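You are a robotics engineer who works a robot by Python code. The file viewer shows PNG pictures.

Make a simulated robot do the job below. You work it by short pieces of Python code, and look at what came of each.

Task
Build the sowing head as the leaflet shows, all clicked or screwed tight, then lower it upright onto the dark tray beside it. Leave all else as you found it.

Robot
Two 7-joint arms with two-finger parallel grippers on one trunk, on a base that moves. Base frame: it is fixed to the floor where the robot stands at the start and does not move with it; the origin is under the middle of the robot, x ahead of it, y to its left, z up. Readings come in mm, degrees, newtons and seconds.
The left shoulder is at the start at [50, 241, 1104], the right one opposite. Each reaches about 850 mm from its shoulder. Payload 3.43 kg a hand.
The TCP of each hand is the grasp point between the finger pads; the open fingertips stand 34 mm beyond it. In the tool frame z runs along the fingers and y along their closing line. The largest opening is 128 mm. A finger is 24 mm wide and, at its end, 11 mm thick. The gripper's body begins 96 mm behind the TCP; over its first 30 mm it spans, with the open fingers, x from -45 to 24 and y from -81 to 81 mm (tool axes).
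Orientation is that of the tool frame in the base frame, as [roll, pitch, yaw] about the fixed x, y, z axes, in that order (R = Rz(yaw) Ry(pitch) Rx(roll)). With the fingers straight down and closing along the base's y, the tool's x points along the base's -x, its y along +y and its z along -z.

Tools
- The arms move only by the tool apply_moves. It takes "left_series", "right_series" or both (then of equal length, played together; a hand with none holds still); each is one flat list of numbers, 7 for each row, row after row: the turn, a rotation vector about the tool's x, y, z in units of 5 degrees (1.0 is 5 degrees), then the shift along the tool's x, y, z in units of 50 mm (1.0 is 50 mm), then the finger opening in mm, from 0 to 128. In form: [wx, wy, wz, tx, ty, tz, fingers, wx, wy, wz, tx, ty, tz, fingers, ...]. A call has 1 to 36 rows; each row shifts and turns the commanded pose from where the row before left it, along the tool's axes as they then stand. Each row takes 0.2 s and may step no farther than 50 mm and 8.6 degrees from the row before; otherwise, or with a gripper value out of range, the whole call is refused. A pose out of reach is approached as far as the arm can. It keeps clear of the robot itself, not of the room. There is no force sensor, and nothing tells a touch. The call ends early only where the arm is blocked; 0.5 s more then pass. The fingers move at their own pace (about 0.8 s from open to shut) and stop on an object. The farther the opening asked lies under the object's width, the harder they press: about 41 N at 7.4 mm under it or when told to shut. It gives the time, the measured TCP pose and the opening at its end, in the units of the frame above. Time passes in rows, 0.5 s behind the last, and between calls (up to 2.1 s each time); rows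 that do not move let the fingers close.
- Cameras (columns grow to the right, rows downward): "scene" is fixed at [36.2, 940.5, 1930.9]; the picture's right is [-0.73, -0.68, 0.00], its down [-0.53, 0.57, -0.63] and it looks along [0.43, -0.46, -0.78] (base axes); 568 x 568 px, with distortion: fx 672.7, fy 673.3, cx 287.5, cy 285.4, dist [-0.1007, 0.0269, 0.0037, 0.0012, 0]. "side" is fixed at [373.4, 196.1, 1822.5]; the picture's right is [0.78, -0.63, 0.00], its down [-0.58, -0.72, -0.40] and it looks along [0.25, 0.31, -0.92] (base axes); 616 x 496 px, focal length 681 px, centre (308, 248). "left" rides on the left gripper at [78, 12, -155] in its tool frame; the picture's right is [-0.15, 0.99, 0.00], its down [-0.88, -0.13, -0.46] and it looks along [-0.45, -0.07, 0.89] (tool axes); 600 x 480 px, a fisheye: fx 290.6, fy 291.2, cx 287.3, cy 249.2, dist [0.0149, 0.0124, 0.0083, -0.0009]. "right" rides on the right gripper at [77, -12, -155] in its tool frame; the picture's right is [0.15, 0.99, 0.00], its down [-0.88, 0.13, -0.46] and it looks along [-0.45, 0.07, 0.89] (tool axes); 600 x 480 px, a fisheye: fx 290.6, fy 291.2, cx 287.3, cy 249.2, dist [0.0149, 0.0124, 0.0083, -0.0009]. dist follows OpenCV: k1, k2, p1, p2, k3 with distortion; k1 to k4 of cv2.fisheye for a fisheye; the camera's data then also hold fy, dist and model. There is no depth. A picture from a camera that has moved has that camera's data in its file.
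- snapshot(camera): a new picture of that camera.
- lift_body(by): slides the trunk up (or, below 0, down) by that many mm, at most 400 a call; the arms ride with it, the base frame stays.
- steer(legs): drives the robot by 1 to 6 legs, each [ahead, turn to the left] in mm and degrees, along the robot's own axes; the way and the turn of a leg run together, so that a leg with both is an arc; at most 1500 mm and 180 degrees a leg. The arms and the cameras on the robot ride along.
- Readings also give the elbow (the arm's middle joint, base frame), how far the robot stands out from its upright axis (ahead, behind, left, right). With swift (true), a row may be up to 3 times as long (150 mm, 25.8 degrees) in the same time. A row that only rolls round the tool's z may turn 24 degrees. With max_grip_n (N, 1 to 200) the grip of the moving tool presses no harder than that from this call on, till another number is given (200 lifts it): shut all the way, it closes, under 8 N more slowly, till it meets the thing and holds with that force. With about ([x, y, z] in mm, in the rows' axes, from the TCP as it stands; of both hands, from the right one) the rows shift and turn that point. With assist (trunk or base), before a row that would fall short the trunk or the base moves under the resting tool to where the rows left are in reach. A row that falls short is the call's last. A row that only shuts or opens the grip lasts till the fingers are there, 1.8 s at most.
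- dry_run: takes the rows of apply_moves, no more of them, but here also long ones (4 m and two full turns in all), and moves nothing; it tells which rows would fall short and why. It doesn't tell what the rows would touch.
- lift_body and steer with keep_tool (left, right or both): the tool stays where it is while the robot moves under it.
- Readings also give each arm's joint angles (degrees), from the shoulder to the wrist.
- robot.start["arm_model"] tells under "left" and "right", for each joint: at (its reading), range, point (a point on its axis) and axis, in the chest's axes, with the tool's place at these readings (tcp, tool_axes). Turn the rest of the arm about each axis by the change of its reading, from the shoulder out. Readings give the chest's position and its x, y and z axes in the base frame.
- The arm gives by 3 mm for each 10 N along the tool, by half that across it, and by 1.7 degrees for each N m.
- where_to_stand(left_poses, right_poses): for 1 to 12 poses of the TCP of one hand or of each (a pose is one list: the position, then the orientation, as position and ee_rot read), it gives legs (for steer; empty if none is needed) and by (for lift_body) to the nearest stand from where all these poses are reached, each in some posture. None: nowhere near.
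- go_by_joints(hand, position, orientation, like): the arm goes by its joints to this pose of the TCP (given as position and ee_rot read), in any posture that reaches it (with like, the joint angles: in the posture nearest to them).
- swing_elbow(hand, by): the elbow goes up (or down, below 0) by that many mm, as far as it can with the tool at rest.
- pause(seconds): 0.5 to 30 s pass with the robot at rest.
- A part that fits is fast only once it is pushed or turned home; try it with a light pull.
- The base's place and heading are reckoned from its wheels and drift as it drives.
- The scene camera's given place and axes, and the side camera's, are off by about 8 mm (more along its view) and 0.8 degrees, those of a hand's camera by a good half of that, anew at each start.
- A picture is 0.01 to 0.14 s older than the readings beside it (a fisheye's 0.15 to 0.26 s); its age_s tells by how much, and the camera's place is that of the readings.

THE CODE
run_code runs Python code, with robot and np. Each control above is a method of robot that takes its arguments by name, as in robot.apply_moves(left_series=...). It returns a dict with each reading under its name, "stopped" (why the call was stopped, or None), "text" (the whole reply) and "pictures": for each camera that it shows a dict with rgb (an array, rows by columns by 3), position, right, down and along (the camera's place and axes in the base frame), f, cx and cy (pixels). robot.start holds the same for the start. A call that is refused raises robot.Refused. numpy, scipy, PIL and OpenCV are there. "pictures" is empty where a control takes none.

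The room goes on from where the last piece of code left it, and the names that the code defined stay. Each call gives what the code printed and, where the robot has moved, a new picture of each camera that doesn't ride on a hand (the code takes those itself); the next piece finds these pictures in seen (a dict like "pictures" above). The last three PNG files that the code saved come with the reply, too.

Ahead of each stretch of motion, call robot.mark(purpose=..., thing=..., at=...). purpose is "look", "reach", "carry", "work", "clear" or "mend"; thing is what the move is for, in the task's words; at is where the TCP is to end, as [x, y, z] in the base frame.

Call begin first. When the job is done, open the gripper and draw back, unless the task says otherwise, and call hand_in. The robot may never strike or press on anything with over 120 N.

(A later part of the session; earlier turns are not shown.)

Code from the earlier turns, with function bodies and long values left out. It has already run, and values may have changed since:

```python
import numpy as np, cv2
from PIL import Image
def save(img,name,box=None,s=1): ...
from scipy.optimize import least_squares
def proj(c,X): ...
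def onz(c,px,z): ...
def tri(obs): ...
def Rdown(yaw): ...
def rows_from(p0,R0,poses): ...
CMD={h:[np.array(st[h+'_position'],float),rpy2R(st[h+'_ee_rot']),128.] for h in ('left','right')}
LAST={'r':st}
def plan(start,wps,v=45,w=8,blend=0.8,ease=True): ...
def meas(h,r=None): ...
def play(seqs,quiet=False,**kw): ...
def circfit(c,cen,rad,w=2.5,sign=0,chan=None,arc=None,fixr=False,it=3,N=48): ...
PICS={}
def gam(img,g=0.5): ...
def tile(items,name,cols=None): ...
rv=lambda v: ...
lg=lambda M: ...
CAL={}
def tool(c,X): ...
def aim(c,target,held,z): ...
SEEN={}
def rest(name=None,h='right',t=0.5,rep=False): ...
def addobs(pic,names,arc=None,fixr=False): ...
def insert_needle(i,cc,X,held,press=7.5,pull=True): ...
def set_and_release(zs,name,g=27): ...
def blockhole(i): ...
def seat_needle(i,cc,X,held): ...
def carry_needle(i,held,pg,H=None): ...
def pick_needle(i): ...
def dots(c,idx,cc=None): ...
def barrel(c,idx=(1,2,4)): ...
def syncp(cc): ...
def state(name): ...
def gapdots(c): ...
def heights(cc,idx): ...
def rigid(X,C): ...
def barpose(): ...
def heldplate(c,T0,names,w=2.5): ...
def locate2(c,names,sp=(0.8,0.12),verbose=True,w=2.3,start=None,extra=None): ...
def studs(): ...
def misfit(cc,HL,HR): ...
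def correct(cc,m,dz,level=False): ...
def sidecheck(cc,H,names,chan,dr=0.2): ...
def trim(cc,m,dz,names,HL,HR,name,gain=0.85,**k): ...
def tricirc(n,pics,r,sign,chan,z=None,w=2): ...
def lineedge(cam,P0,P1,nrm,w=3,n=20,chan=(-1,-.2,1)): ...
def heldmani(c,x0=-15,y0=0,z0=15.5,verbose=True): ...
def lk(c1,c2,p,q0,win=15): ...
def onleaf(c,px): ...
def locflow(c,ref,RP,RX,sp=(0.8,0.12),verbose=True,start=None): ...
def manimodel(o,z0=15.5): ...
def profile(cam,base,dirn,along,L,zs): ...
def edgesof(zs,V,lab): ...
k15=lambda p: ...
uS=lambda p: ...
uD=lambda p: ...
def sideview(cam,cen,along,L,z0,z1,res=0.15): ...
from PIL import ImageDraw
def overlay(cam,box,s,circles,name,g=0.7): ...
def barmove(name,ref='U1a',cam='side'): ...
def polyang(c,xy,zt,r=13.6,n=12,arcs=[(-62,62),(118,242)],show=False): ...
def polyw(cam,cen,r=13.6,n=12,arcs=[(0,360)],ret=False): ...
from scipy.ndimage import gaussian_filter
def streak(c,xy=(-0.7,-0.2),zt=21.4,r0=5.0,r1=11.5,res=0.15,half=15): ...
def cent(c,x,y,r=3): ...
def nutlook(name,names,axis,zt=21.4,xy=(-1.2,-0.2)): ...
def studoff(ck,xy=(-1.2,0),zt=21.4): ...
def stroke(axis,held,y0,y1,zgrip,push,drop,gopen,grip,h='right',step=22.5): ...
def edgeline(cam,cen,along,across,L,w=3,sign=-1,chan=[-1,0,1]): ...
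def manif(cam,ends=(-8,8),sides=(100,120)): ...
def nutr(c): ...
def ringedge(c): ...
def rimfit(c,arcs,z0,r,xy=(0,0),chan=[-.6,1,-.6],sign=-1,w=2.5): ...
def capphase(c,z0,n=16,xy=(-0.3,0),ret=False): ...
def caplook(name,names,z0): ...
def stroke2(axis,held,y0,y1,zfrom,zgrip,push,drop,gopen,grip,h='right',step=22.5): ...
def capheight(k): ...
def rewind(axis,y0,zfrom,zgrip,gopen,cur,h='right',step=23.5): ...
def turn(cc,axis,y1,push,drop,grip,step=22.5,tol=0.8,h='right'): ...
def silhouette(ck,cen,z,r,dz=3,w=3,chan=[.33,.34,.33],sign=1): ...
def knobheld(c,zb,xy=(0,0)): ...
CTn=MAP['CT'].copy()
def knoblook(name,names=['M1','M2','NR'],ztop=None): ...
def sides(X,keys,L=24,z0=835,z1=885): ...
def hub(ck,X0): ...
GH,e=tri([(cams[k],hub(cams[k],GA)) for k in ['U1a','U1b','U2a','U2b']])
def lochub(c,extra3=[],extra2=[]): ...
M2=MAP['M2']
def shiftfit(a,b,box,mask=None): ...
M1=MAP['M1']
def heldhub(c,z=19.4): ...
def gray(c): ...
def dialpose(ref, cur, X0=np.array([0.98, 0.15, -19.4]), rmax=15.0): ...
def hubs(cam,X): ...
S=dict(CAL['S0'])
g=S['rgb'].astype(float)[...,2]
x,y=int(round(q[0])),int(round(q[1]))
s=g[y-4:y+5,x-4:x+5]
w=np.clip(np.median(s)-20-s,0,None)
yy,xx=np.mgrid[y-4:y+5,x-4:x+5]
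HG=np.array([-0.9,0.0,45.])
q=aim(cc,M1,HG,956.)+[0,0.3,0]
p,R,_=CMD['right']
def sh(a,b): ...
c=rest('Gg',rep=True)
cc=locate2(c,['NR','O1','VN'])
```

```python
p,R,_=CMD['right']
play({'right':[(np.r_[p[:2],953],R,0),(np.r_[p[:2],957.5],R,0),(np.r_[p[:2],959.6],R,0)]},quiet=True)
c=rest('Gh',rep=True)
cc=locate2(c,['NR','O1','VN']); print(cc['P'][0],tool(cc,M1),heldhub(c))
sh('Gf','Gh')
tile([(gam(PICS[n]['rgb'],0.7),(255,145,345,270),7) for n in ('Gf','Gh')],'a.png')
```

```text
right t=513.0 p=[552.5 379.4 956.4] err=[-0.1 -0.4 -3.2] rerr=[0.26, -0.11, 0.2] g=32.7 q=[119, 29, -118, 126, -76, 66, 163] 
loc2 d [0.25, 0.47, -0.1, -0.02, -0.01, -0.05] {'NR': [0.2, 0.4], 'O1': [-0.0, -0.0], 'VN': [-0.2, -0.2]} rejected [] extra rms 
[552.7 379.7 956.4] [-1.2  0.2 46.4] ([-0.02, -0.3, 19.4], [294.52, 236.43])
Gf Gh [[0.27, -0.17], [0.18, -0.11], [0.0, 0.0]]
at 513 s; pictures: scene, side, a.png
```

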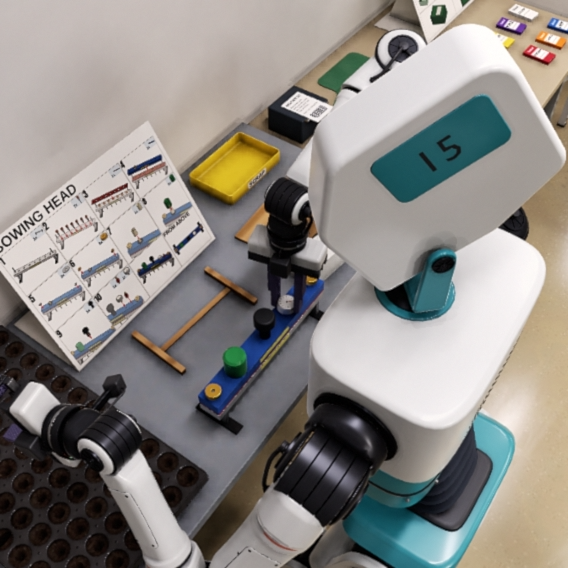

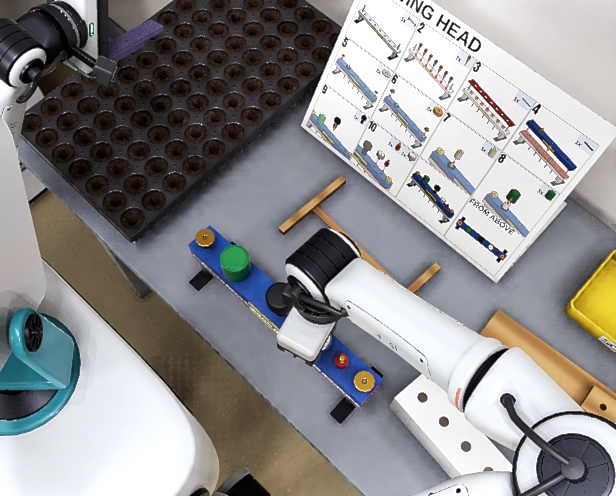

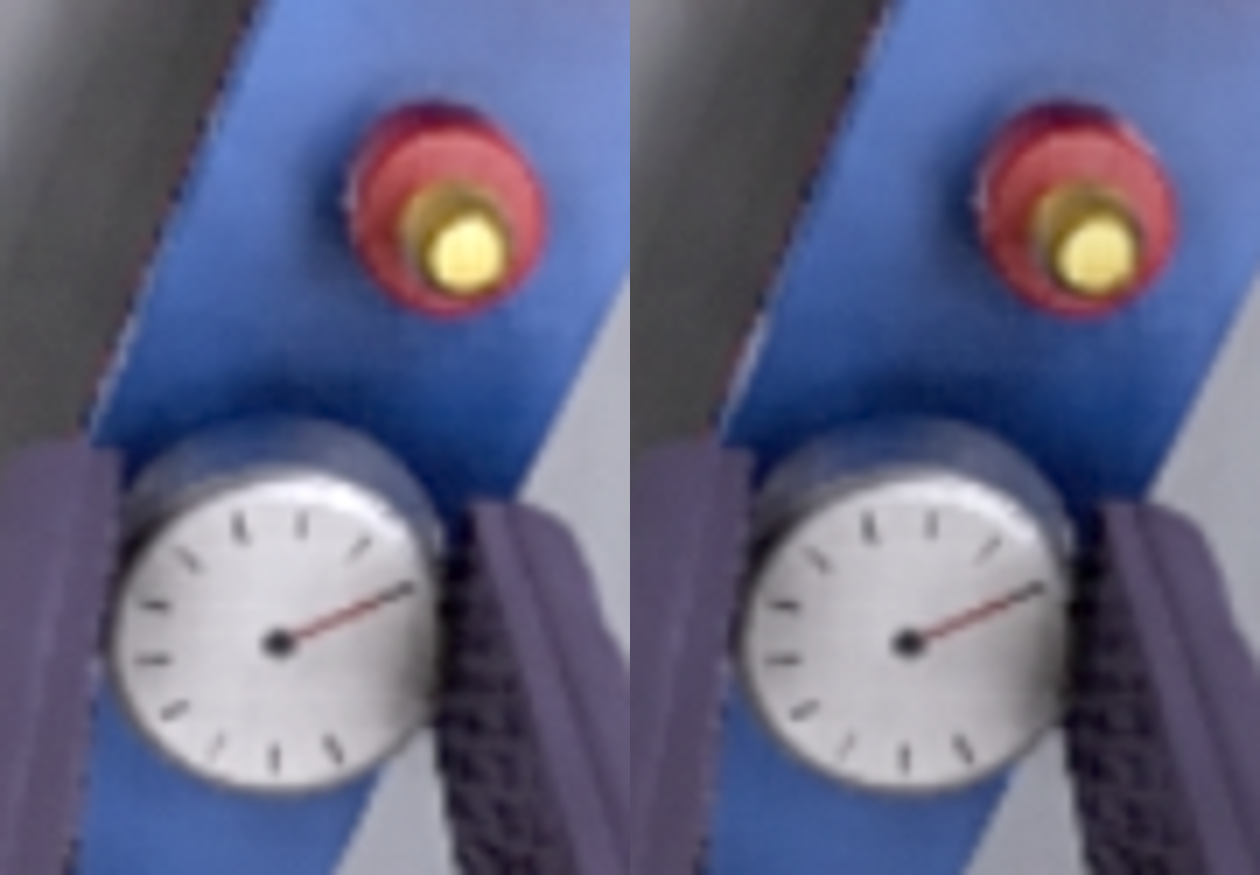

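```python
def dark(img,q,rad=3,ch=0,pct=60,sub=8):
    g=img.astype(float)[...,ch]; x,y=int(round(q[0])),int(round(q[1]))
    s_=gaussian_filter(g[y-3:y+4,x-3:x+4],0.7); j=np.unravel_index(s_.argmin(),s_.shape); x+=j[1]-3; y+=j[0]-3
    s=g[y-rad:y+rad+1,x-rad:x+rad+1]; w=np.clip(np.percentile(s,pct)-sub-s,0,None); yy,xx=np.mgrid[y-rad:y+rad+1,x-rad:x+rad+1]
    return np.array([(w*xx).sum()/w.sum(),(w*yy).sum()/w.sum()])
def avg(names,cam): return np.mean([SEEN[n][cam]['rgb'].astype(float) for n in names],0).astype(np.uint8)
D0=CAL['D0']; S0=CAL['S0']
A=avg(['Vd','Ve','Vf','Vg','Vh','Vi','Vj','Vk','Vl'],'side'); B=avg(['Gc','Gd','Ge','Gf','Gg','Gh'],'side')
print(proj(D0,GH),proj(D0,np.r_[GH[:2],843.8]))
tile([(A,(586,385,616,425),20),(B,(586,385,616,425),20)],'a.png')
A2=avg(['Ka','Kb'],'scene'); 
tile([(SEEN[n]['scene']['rgb'],(275,160,320,205),10) for n in ('Vc','Ga','Gc','Gh')],'b.png')
```

```text
[[609.9 403.4]] [[603.4 406.4]]
at 513 s; pictures: a.png, b.png
```

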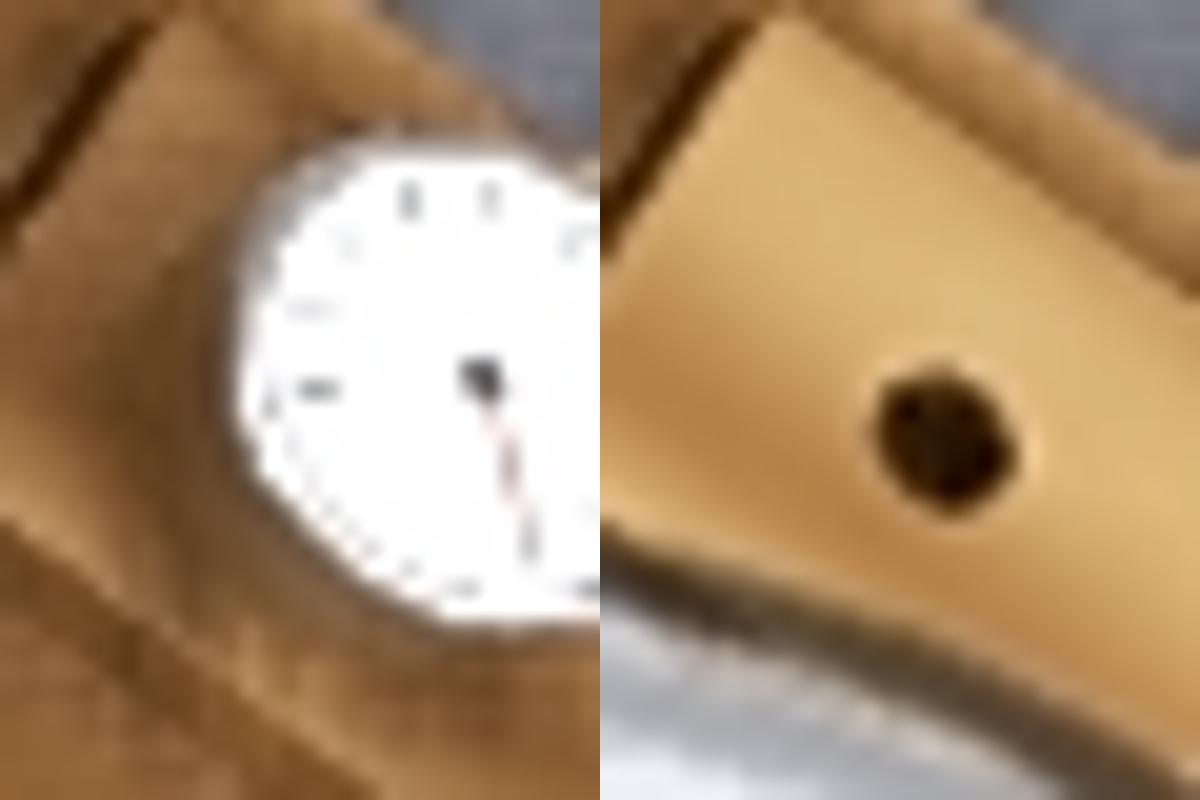

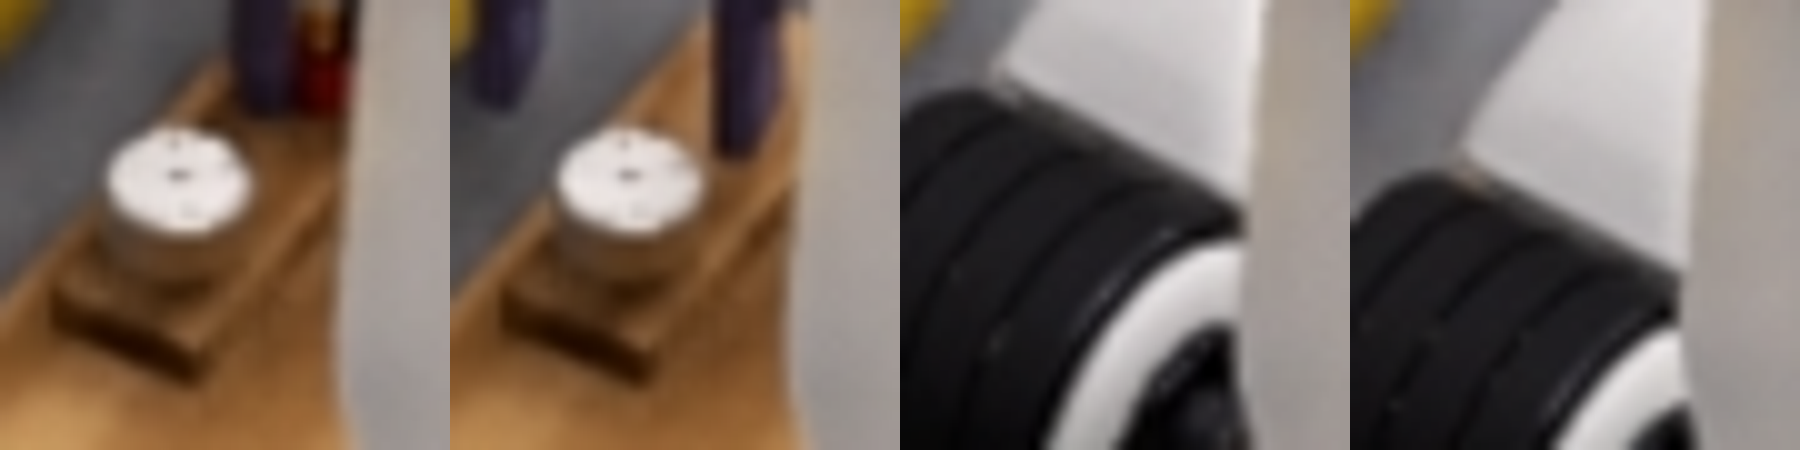

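```python
def height(cam,pxbase,zbase,pxtop):
    Xb=onz(cam,pxbase,zbase)[0]
    s=least_squares(lambda h:proj(cam,Xb+[0,0,h[0]])[0]-pxtop,[20.]); return round(float(s.x[0]),2),np.round(s.fun,2).tolist()
hb=dark(A,proj(D0,GH)[0],2); Bd=dict(D0); Bd['rgb']=B
Xh,r_,e=circfit(Bd,np.r_[GH[:2],843.8],5.0,w=3,sign=1); print(Xh,r_,e)
print('side: hub over block',hb,proj(D0,Xh),height(D0,proj(D0,Xh)[0],843.8,hb))
# on manifold, scene camera
A3=avg(['Vc','Vd','Vi','Vj','Vk','Vl','Vm','Vn','Vo','Vp','Ga','Gb'],'scene'); Sd=dict(S0); Sd['rgb']=A3
Xm,r_,e=circfit(Sd,M1,4.4,w=3,sign=1,chan=[0,.3,.7]); print(Xm,r_,e,proj(S0,Xm))
B3_=avg(['Ge','Gf','Gg','Gh'],'scene'); hb2=dark(B3_,proj(S0,np.r_[M1[:2],934.5])[0],2)
print('scene: hub over manifold',hb2,height(S0,proj(S0,Xm)[0],910,hb2))
# hand camera: hub over M1 axis
for n in ('Ge','Gf','Gg','Gh'):
    ck=locate2(PICS[n],['NR','O1','VN'],verbose=False); px=hub(ck,np.r_[M1[:2],934.5]); print(n,height(ck,proj(ck,M1)[0],910,px))
# valve: nipple over manifold, scene camera
A4=avg(['Ga','Gb'],'scene'); A5=avg(['Va','Vc'],'scene'); Sd['rgb']=A5
Xm2,r_,e=circfit(Sd,M2,4.4,w=3,sign=1,chan=[0,.3,.7]); print(Xm2,r_,e)
```

```text
[819.8  69.4 843.8] 4.721706322256964 0.1580728298261671
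side: hub over block [609.7 403.6] [[602.7 406.6]] (23.82, [-0.09, -0.19])
[551.9 381.1 910. ] 3.183402947993278 0.3480888227525014 [[286.2 309. ]]
scene: hub over manifold [287.  301.3] (23.98, [-0.85, -0.0])
Ge (24.21, [0.2, -0.01])
Gf (24.11, [0.39, -0.02])
Gg (24.15, [0.3, -0.01])
Gh (24.14, [0.34, -0.02])
[557.8 339.8 910. ] 3.73306891269876 0.5408068721328843
at 513 s; pictures: none, as the robot has not moved
```

```python
Bs=avg(['Ge','Gf','Gg','Gh'],'side'); Bc=avg(['Ge','Gf','Gg','Gh'],'scene')
save(gam(Bs,0.5),'a.png',(0,0,360,300),5)
save(gam(Bc,0.5),'b.png',(0,300,260,568),5)
print(LAST['r']['text'])
```

```text
clock: 513.0
left_position: [648.9, 888.8, 1090.4]
left_ee_rot: [-112.2, -0.1, -71.5]
left_gripper_width: 128.2
left_joint angles: [13.4, 28.2, 16.9, 137.4, -159.3, 86.6, -75.3]
left_elbow: [283.4, 840.8, 922.3]
right_position: [552.5, 379.4, 956.4]
right_ee_rot: [-179.8, 0.2, -67.8]
right_gripper_width: 32.7
right_joint angles: [118.8, 29.1, -117.5, 125.6, -75.8, 65.9, 163.4]
right_elbow: [560.2, 102.7, 1307.5]
trunk travel left (down, up): [-354.0, 47.0]
robot x, y, heading: [209.4, 426.6, 8.4]
stands out: [561.0, 280.0, 458.0, 444.0]
chest position: [208.7, 431.6, 1183.1]
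chest axes: [[0.9898, 0.1425, -0.0006], [-0.1425, 0.9898, -0.0002], [0.0005, 0.0003, 1.0]]
at 513 s; pictures: a.png, b.png
```

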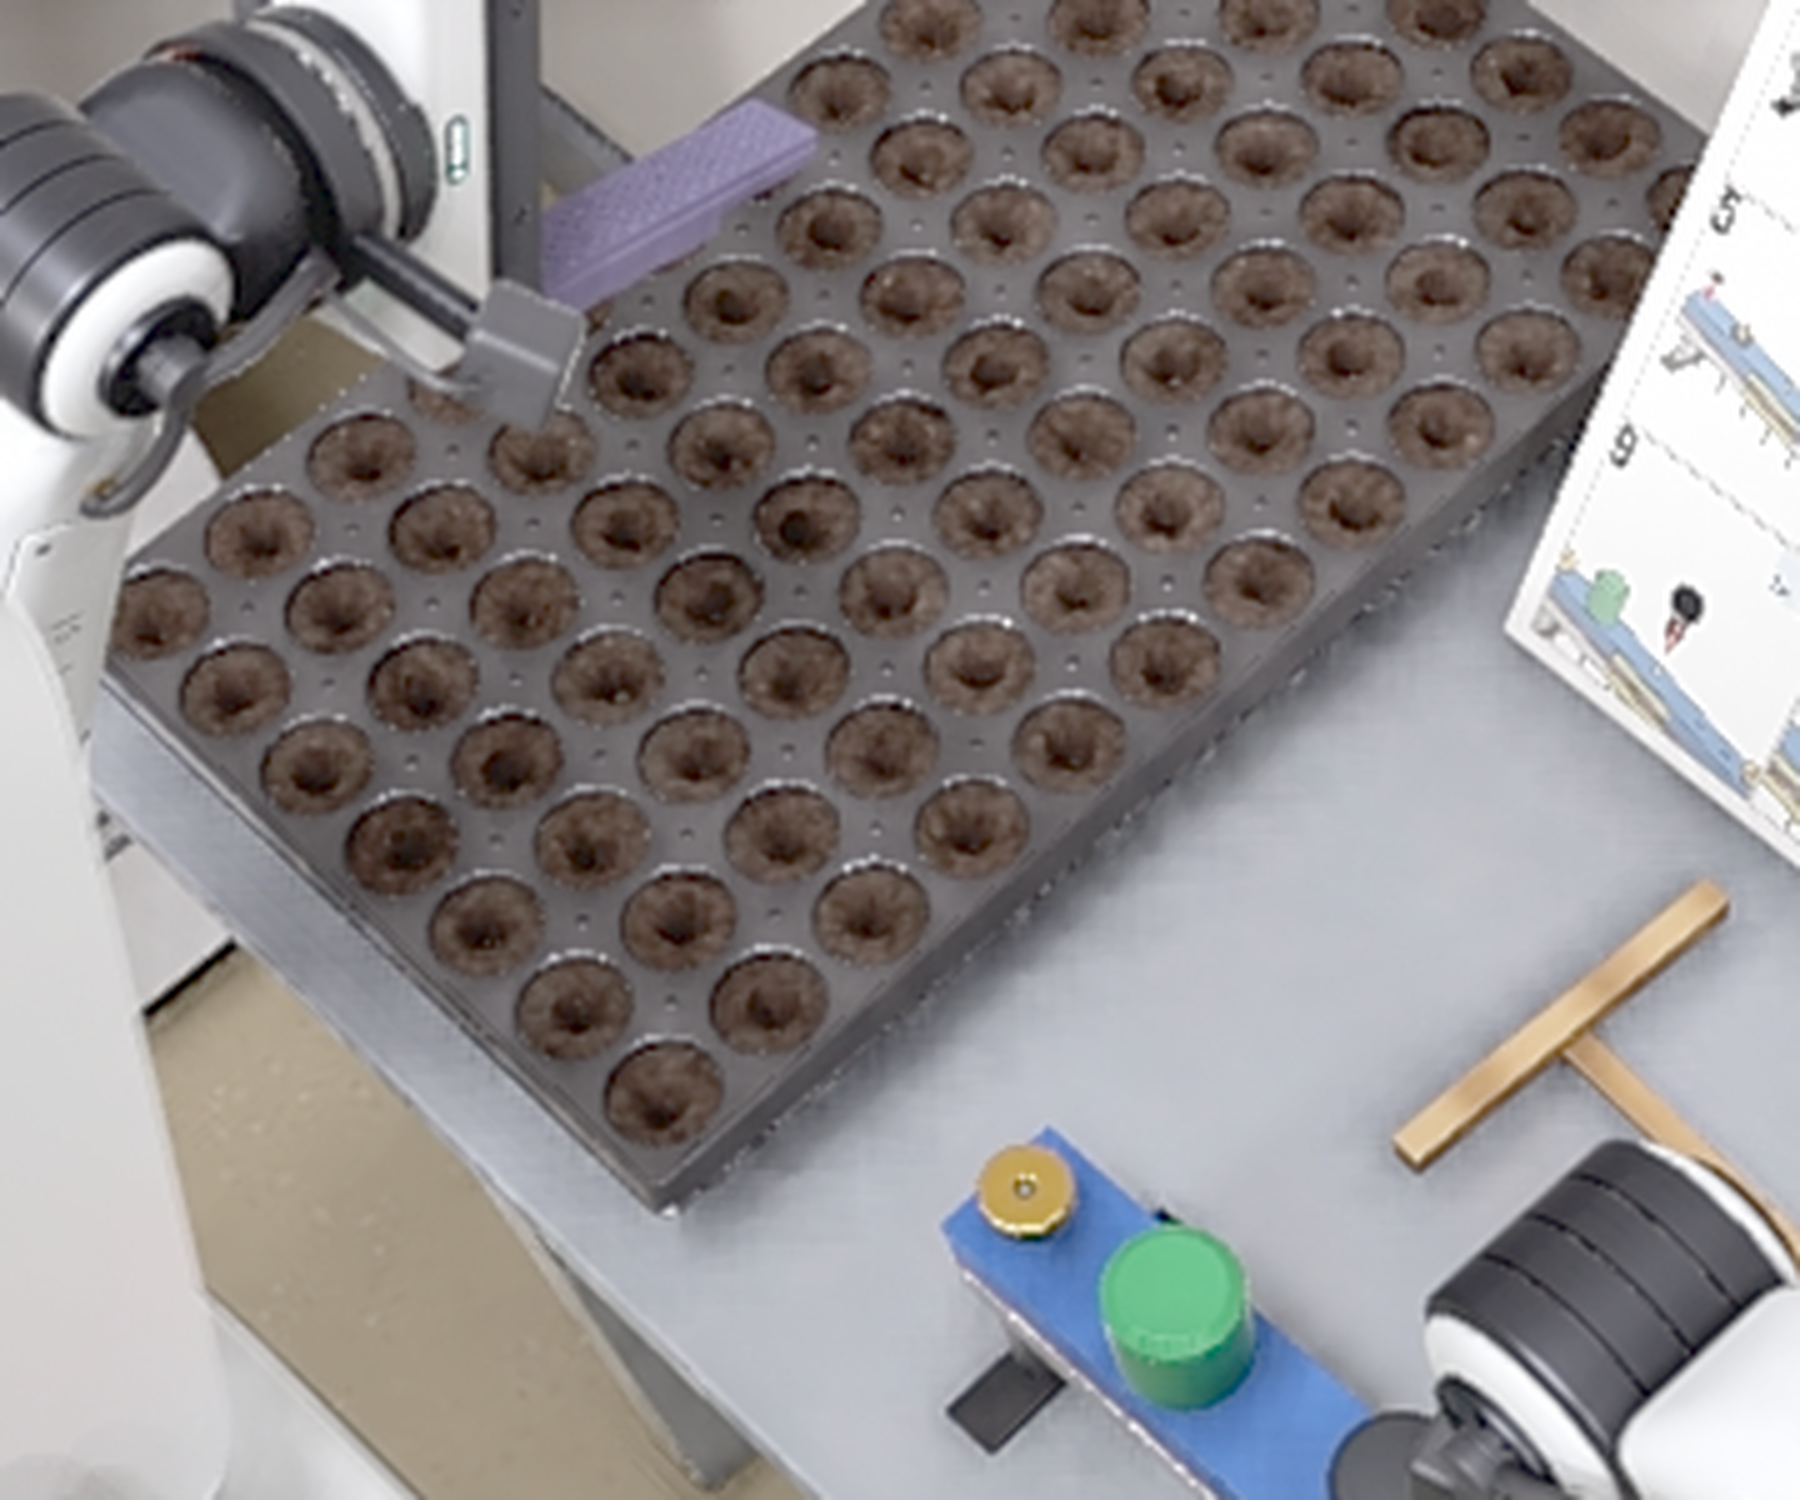

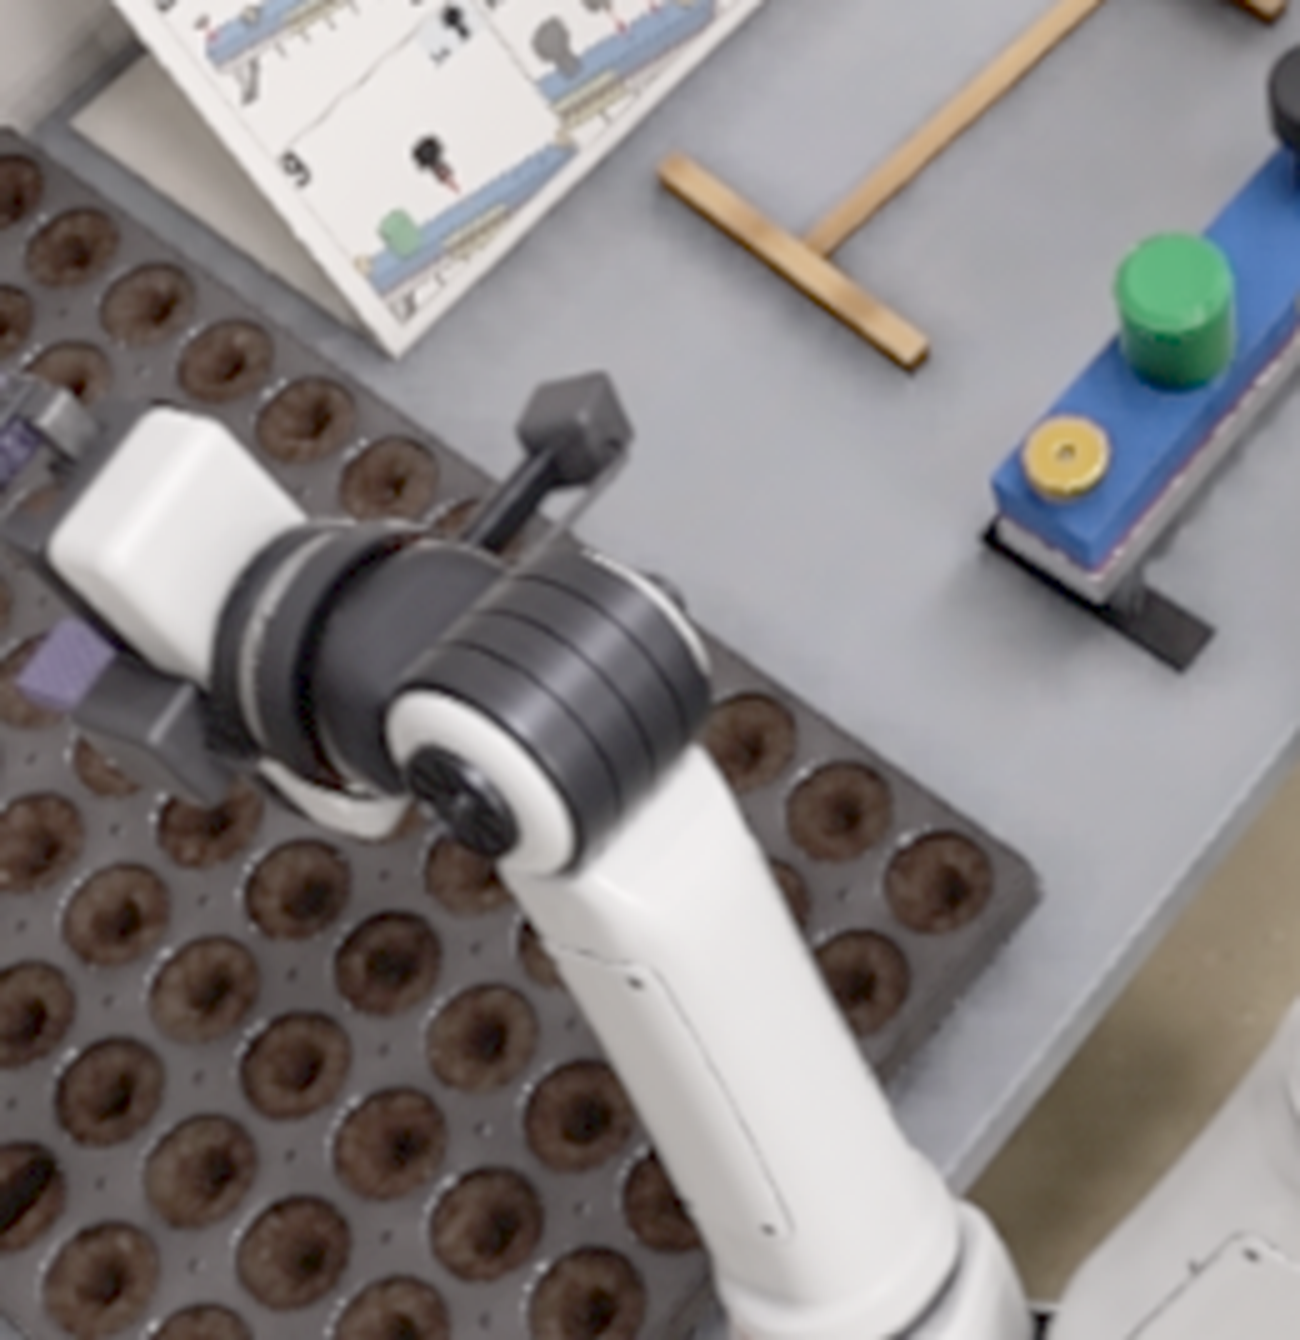

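```python
Dd=dict(D0); Dd['rgb']=Bs; Sd=dict(S0); Sd['rgb']=Bc
X00,e=tri([(Dd,np.array([662/5-.5,1093/5-.5])),(Sd,np.array([938/5-.5,300+883/5-.5]))]); print(X00,e)
z=X00[2]; X06=onz(Dd,np.array([155/5-.5,613/5-.5]),z)[0]; X90=onz(Dd,np.array([1527/5-.5,348/5-.5]),z)[0]
print((X06-X00)/6,(X90-X00)/9)
def cell(a,i,j):
    t=np.radians(a[3]); return np.array([a[0],a[1],a[2]])+i*a[4]*np.array([np.cos(t),np.sin(t),0])+j*a[5]*np.array([-np.sin(t),np.cos(t),0])
d=(X90-X00)/9; a=np.r_[X00,np.degrees(np.arctan2(d[1],d[0])),np.linalg.norm(d),np.linalg.norm(X06-X00)/6]
for it in range(2):
    obs=[]
    for cam in (Dd,Sd):
        for i in range(12):
            for j in range(7):
                X=cell(a,i,j); q=proj(cam,X)[0]
                if not(14<q[0]<600 and 14<q[1]<cam['rgb'].shape[0]-14): continue
                try: Xf,r_,e=circfit(cam,X,17.5,w=3.5,sign=1,chan=[-.3,.3,1])
                except Exception: continue
                if e<0.45 and 16<r_<19.5: obs.append((cam,i,j,proj(cam,Xf)[0],r_))
    s=least_squares(lambda a:np.concatenate([proj(cam,cell(a,i,j))[0]-q for cam,i,j,q,_ in obs]),a,loss='soft_l1',f_scale=0.3); a=s.x
    print(len(obs),sum(o[0] is Sd for o in obs),np.round(a,2).tolist(),np.median(np.abs(s.fun)),np.median([o[4] for o in obs]))
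TG=a.copy()
for i in range(6): print(i,cell(a,i,3))
# knob polygon and old pictures
tile([(gam(PICS[n]['rgb'],0.45),(245,170,345,290),6) for n in ('Kl','Km','Kn')],'a.png')
```

```text
[459.8 722.4 869. ] [0. 0.]
[-5.7 42.2  0. ] [42.9  6.1  0. ]
85 23 [459.98, 721.86, 869.55, 7.87, 43.21, 42.5] 0.10641496740143452 18.583788623910934
84 20 [459.98, 721.81, 869.64, 7.88, 43.21, 42.5] 0.10102067425575001 18.572655935819032
0 [442.5 848.1 869.6]
1 [485.3 854.  869.6]
2 [528.1 860.  869.6]
3 [570.9 865.9 869.6]
4 [613.7 871.8 869.6]
5 [656.5 877.7 869.6]
at 513 s; pictures: a.png
```

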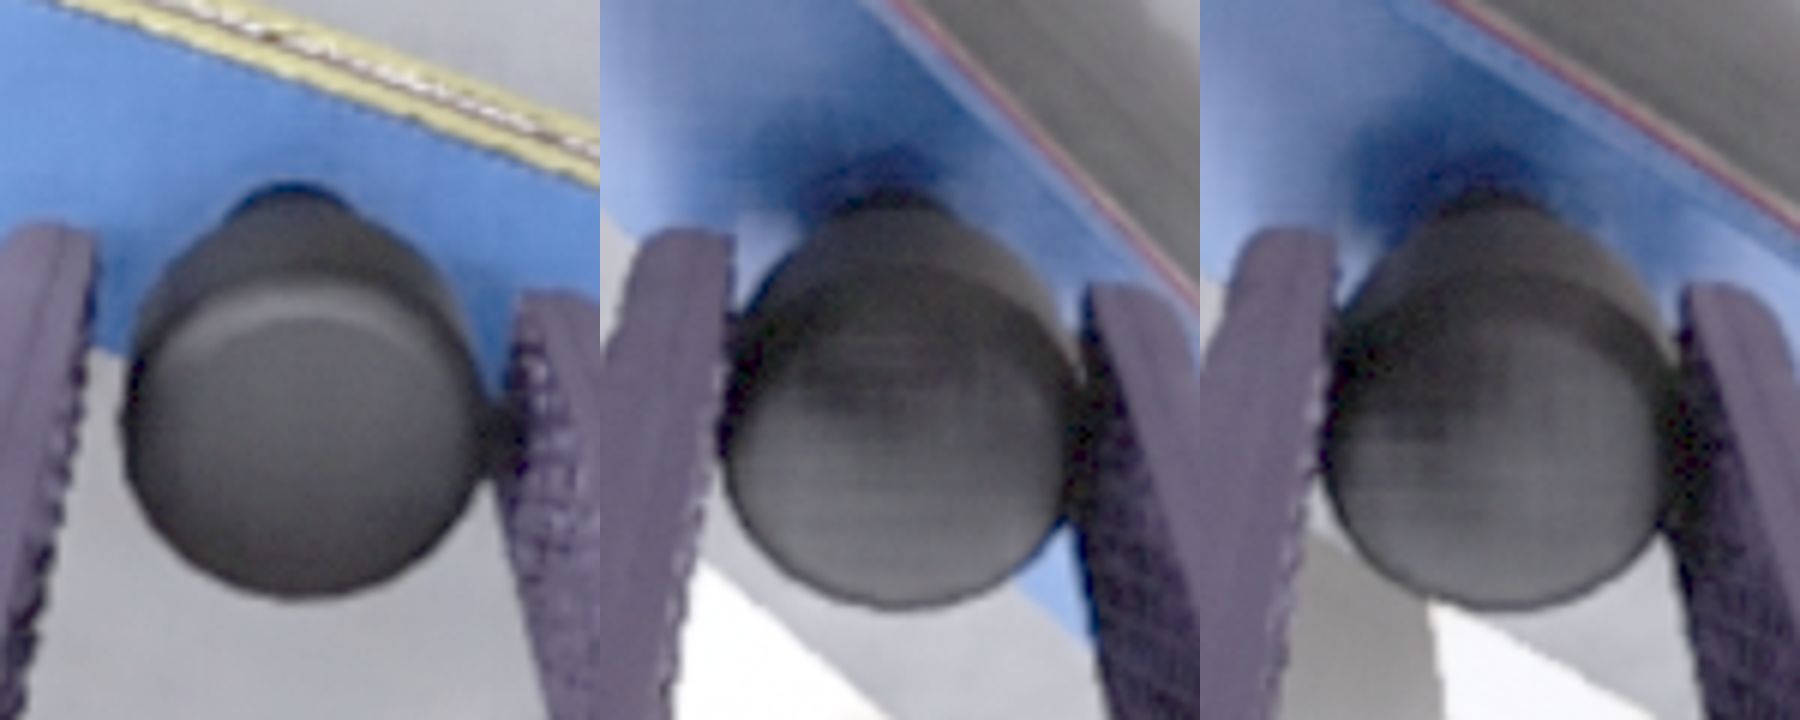

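```python
print(robot.start['arm_model']['left'])
print({k:robot.start[k] for k in robot.start if 'joint' in k or 'position' in k or 'ee_rot' in k or 'elbow' in k})
CMD['left']=[*meas('left'),128.]
KN=np.array([CTn[0],CTn[1],970.]); print(KN)
Rk=Rdown(188.2)
wl=[(np.array([590,700,1090.]),None,90),(np.r_[KN[:2],1030.],Rk,56)]
def dryfull(h,wps,v=45,w=8):
    s=plan(CMD[h],wps,v,w)[:36]
    return robot.dry_run(**{h+'_series':rows_from(CMD[h][0],CMD[h][1],s)}),len(s)
print(dryfull('left',[(np.r_[KN[:2],1030.],Rk,56)]))
print(dryfull('left',[(np.r_[KN[:2],1030.],Rdown(8.2),56)]))
print(dryfull('left',[(np.r_[KN[:2],1030.],Rdown(98.2),56)]))
```

```text
{'at': [22.49, 118.64, 23.72, 130.14, -37.22, 103.38, -132.89], 'range': [[-66.0, 170.0], [-23.0, 147.0], [-147.0, 147.0], [2.0, 144.0], [-164.0, 164.0], [-115.0, 115.0], [-172.0, 172.0]], 'point': [[50.0, 176.7, 0.0], [50.0, 241.1, 0.0], [32.9, 322.8, 41.2], [7.4, 509.4, 150.8], [77.3, 451.8, 188.5], [212.2, 306.3, 235.8], [212.2, 306.3, 180.8]], 'axis': [[0.0, -1.0, 0.0], [0.924, 0.0, 0.3825], [0.1833, -0.8776, -0.4429], [0.6791, 0.4388, -0.5885], [-0.6616, 0.7132, -0.2316], [0.7332, 0.6801, 0.0], [-0.0001, 0.0002, 1.0]], 'slides': [False, False, False, False, False, False, False], 'tcp': [212.2, 306.3, -0.2], 'tool_axes': [[-1.0, 0.0007, -0.0001], [0.0007, 1.0, -0.0002], [0.0001, -0.0002, -1.0]]}
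{'left_position': [211.8, 307.2, 1103.6], 'left_ee_rot': [180.0, 0.0, 180.0], 'left_joint angles': [22.5, 118.6, 23.7, 130.1, -37.2, 103.4, -132.9], 'left_elbow': [8.3, 509.5, 1253.7], 'right_position': [367.2, 64.0, 1039.4], 'right_ee_rot': [180.0, 0.2, 179.9], 'right_joint angles': [99.8, -1.3, -68.7, 86.4, -81.0, 111.4, -88.7], 'right_elbow': [354.8, -214.6, 1164.0], 'chest position': [-1.0, 1.0, 1102.6]}
[542.1 450.1 970. ]
({'stopped': None, 'text': 'left hand would fall short: row 13, 14 (row 13: the arm would meet the other arm; short by 32.0 mm and 7.0 degrees; the last pose is in reach with the trunk moved by -250.0 mm; with assist the robot looks for a place from which the rows are in reach)', 'left hand would fall short': 'row 13, 14 (row 13: the arm would meet the other arm; short by 32.0 mm and 7.0 degrees; the last pose is in reach with the trunk moved by -250.0 mm; with assist the robot looks for a place from which the rows are in reach)', 'pictures': {}}, 14)
({'stopped': None, 'text': 'left hand would fall short: row 15, 16 (row 15: the arm would meet the other arm; short by 24.0 mm and 6.0 degrees; the last pose is in reach with the trunk moved by -250.0 mm; with assist the robot looks for a place from which the rows are in reach)', 'left hand would fall short': 'row 15, 16 (row 15: the arm would meet the other arm; short by 24.0 mm and 6.0 degrees; the last pose is in reach with the trunk moved by -250.0 mm; with assist the robot looks for a place from which the rows are in reach)', 'pictures': {}}, 16)
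({'stopped': None, 'text': 'left hand would fall short: row 10, 11 (row 10: the arm would meet the other arm; short by 45.0 mm and 7.0 degrees; the last pose is in reach with the trunk moved by -100.0 mm; with assist the robot looks for a place from which the rows are in reach)', 'left hand would fall short': 'row 10, 11 (row 10: the arm would meet the other arm; short by 45.0 mm and 7.0 degrees; the last pose is in reach with the trunk moved by -100.0 mm; with assist the robot looks for a place from which the rows are in reach)', 'pictures': {}}, 11)
at 513 s; pictures: scene, side
```

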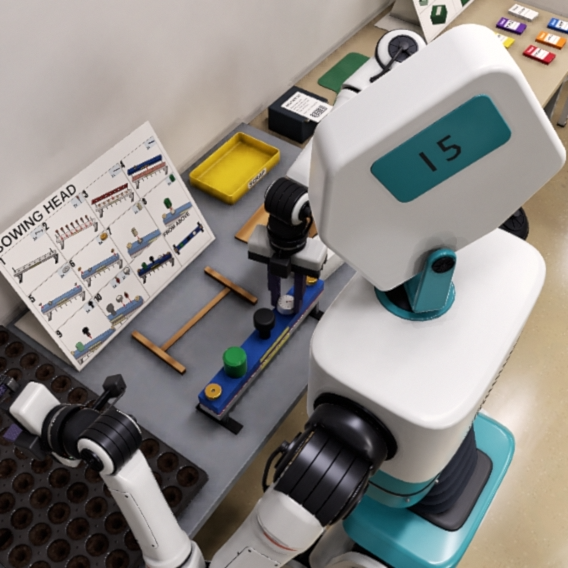

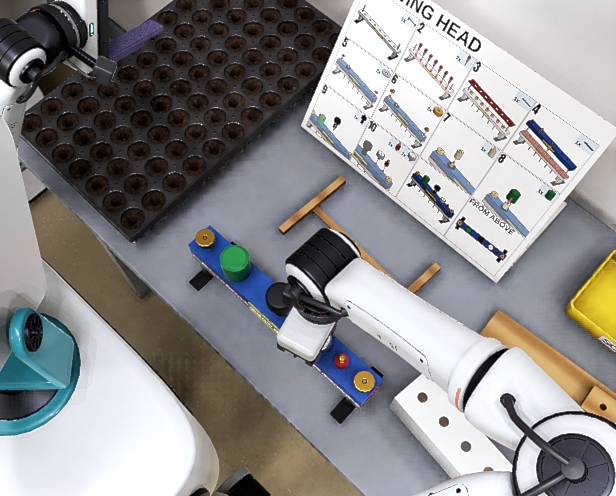

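```python
AM=robot.start['arm_model']
def fk(h,q,r=None):
    r=r or LAST['r']; m=AM[h]; C=np.array(r['chest axes']).T; c0=np.array(r['chest position'])
    Rt=np.eye(3); t=np.zeros(3); pts=[]
    for k in range(7):
        P=np.array(m['point'][k]); ax=np.array(m['axis'][k]); ax=ax/np.linalg.norm(ax)
        pts.append(Rt@P+t)
        Rk_=rv(ax*(q[k]-m['at'][k])); t=Rt@(P-Rk_@P)+t; Rt=Rt@Rk_
    p=Rt@np.array(m['tcp'])+t; R=Rt@np.array(m['tool_axes']).T
    return C@p+c0,C@R,np.array(pts)@C.T+c0
ql=np.array(LAST['r']['left_joint angles']); p,R,pts=fk('left',ql); print(p,meas('left')[0],np.round(lg(R@meas('left')[1].T),1)); print(pts)
qr=np.array(LAST['r']['right_joint angles']); p,R,pts=fk('right',qr); print(p,meas('right')[0]); print(pts)
def ik(h,p,R,q0,wn=0.02):
    rg=np.array(AM[h]['range'])
    def f(q):
        a,B,_=fk(h,q); return np.r_[a-p,5*lg(B@R.T),wn*(q-q0)]
    s=least_squares(f,np.clip(q0,rg[:,0]+2.1,rg[:,1]-2.1),bounds=(rg[:,0]+2,rg[:,1]-2)); return s.x,np.abs(s.fun[:6]).max()
for yaw in (188.2,8.2):
    q=ql.copy(); print('yaw',yaw)
    s=plan(CMD['left'],[(np.r_[KN[:2],1030.],Rdown(yaw),56),(np.r_[KN[:2],959.],None,None),(np.r_[KN[:2],1040.],None,None),(np.array([528,860,1040.]),None,None),(np.array([528,860,1008.]),None,None)])
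    for k,(p,R,g) in enumerate(s):
        q,e=ik('left',p,R,q)
        if k%2==0: print(np.round(p),np.round(q),round(e,1),'elbow',np.round(fk('left',q)[2][3]))
```

```text
[ 647.6  888.6 1090. ] [ 648.9  888.8 1090.4] [0.1 0.  0.1]
[[ 233.   613.6 1183. ]
 [ 223.8  677.4 1183. ]
 [ 236.3  723.6 1103.2]
 [ 282.6  838.9  924.2]
 [ 342.9  840.9 1001.5]
 [ 440.5  819.  1179.3]
 [ 488.8  835.3 1158.5]]
[551.9 379.5 956.5] [552.5 379.4 956.4]
[[ 283.4  263.7 1183.1]
 [ 292.6  200.  1183.1]
 [ 369.5  165.4 1222.2]
 [ 558.7  101.7 1309.6]
 [ 569.4  192.9 1275.1]
 [ 551.4  378.6 1192.5]
 [ 551.5  378.8 1137.5]]
yaw 188.2
[ 644.  868. 1088.] [  15.   34.    9.  140. -162.   92.  -62.] 0.0 elbow [284. 864. 942.]
[ 627.  800. 1078.] [  41.   49.  -28.  142. -157.  113.  -19.] 1.0 elbow [ 343.  924. 1036.]
[ 611.  731. 1069.] [  93.   49.  -80.  138. -124.  113.   31.] 0.0 elbow [ 408.  927. 1197.]
[ 594.  663. 1059.] [ 101.   35.  -85.  130. -105.  113.   54.] 0.0 elbow [ 460.  873. 1235.]
[ 577.  594. 1050.] [ 99.  24. -82. 121. -94. 112.  71.] 0.0 elbow [ 494.  823. 1232.]
[ 560.  525. 1040.] [ 96.  15. -79. 113. -87. 109.  85.] 0.0 elbow [ 515.  781. 1220.]
[ 544.  458. 1029.] [ 93.   8. -77. 107. -84. 103.  98.] 0.0 elbow [ 526.  747. 1201.]
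[542. 450. 971.] [ 87.   9. -83. 108. -91.  98.  99.] 0.0 elbow [ 526.  748. 1167.]
[ 542.  467. 1040.] [ 93.  10. -75. 108. -83. 104.  98.] 0.0 elbow [ 523.  758. 1203.]
[ 538.  555. 1040.] [ 91.  27. -73. 118. -81. 105.  92.] 0.0 elbow [ 488.  840. 1193.]
[ 535.  644. 1040.] [ 89.  44. -69. 123. -80. 107.  80.] 0.0 elbow [ 429.  910. 1185.]
[ 532.  733. 1040.] [ 87.  60. -67. 123. -80. 108.  64.] 0.0 elbow [ 357.  958. 1181.]
[ 529.  821. 1040.] [ 85.  73. -66. 118. -82. 108.  46.] 0.0 elbow [ 292.  980. 1182.]
[ 528.  860. 1008.] [ 81.  78. -68. 115. -86. 103.  37.] 0.0 elbow [ 263.  986. 1178.]
yaw 8.2
[ 645.  871. 1088.] [  14.   30.   16.  139. -156.   89.  -77.] 0.0 elbow [284. 845. 929.]
[ 630.  812. 1080.] [  19.   33.    9.  142. -148.  100.  -80.] 1.6 elbow [301. 863. 946.]
[ 616.  752. 1072.] [  29.   32.   -0.  142. -141.  112.  -83.] 5.9 elbow [345. 861. 964.]
[ 601.  693. 1063.] [  43.   40.  -19.  142. -127.  113.  -73.] 1.6 elbow [ 373.  895. 1019.]
[ 587.  633. 1055.] [  59.   38.  -38.  138. -115.  113.  -68.] 0.0 elbow [ 419.  890. 1069.]
[ 572.  573. 1047.] [  71.   30.  -52.  131. -106.  113.  -68.] 0.0 elbow [ 467.  854. 1105.]
[ 558.  514. 1039.] [ 78.  18. -60. 120. -98. 113. -72.] 0.0 elbow [ 505.  799. 1129.]
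[ 544.  456. 1028.] [ 82.   6. -67. 107. -93. 113. -80.] 0.0 elbow [ 527.  734. 1145.]
[542. 450. 972.] [ 76.   6. -73. 108. -99. 109. -82.] 0.0 elbow [ 522.  735. 1116.]
[ 542.  468. 1040.] [ 84.   8. -67. 108. -89. 113. -81.] 0.0 elbow [ 526.  745. 1158.]
[ 538.  557. 1040.] [ 83.  24. -64. 118. -85. 113. -87.] 0.0 elbow [ 494.  829. 1157.]
[ 535.  645. 1040.] [ 82.  42. -61. 123. -82. 113. -99.] 0.0 elbow [ 436.  902. 1156.]
[ 532.  733. 1040.] [  79.   58.  -57.  123.  -82.  113. -115.] 0.0 elbow [ 365.  953. 1158.]
[ 529.  822. 1040.] [  76.   71.  -55.  118.  -84.  111. -134.] 0.0 elbow [ 298.  979. 1166.]
[ 528.  860. 1008.] [  71.   77.  -57.  115.  -87.  105. -142.] 0.0 elbow [ 266.  985. 1166.]
at 513 s; pictures: none, as the robot has not moved
```

```python
def mark(cam,Xs,g=0.7):
    im=Image.fromarray(gam(cam['rgb'],g)).resize((cam['rgb'].shape[1]*2,cam['rgb'].shape[0]*2),Image.LANCZOS); d=ImageDraw.Draw(im)
    for X in Xs:
        q=proj(cam,np.array(X,float))[0]*2; d.ellipse([q[0]-4,q[1]-4,q[0]+4,q[1]+4],outline='red',width=2)
    return im
Xs=[(263,990,z) for z in (0,300,600,900,1180)]
mark(CAL['D0'],Xs).save('a.png'); mark(CAL['S0'],Xs).save('b.png')
cl=robot.start['pictures']; print(cl.keys())
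if 'left' in cl: save(gam(cl['left']['rgb'],0.8),'c.png',None,2)
```

```text
dict_keys(['scene', 'right', 'left', 'side'])
at 513 s; pictures: a.png, b.png, c.png
```

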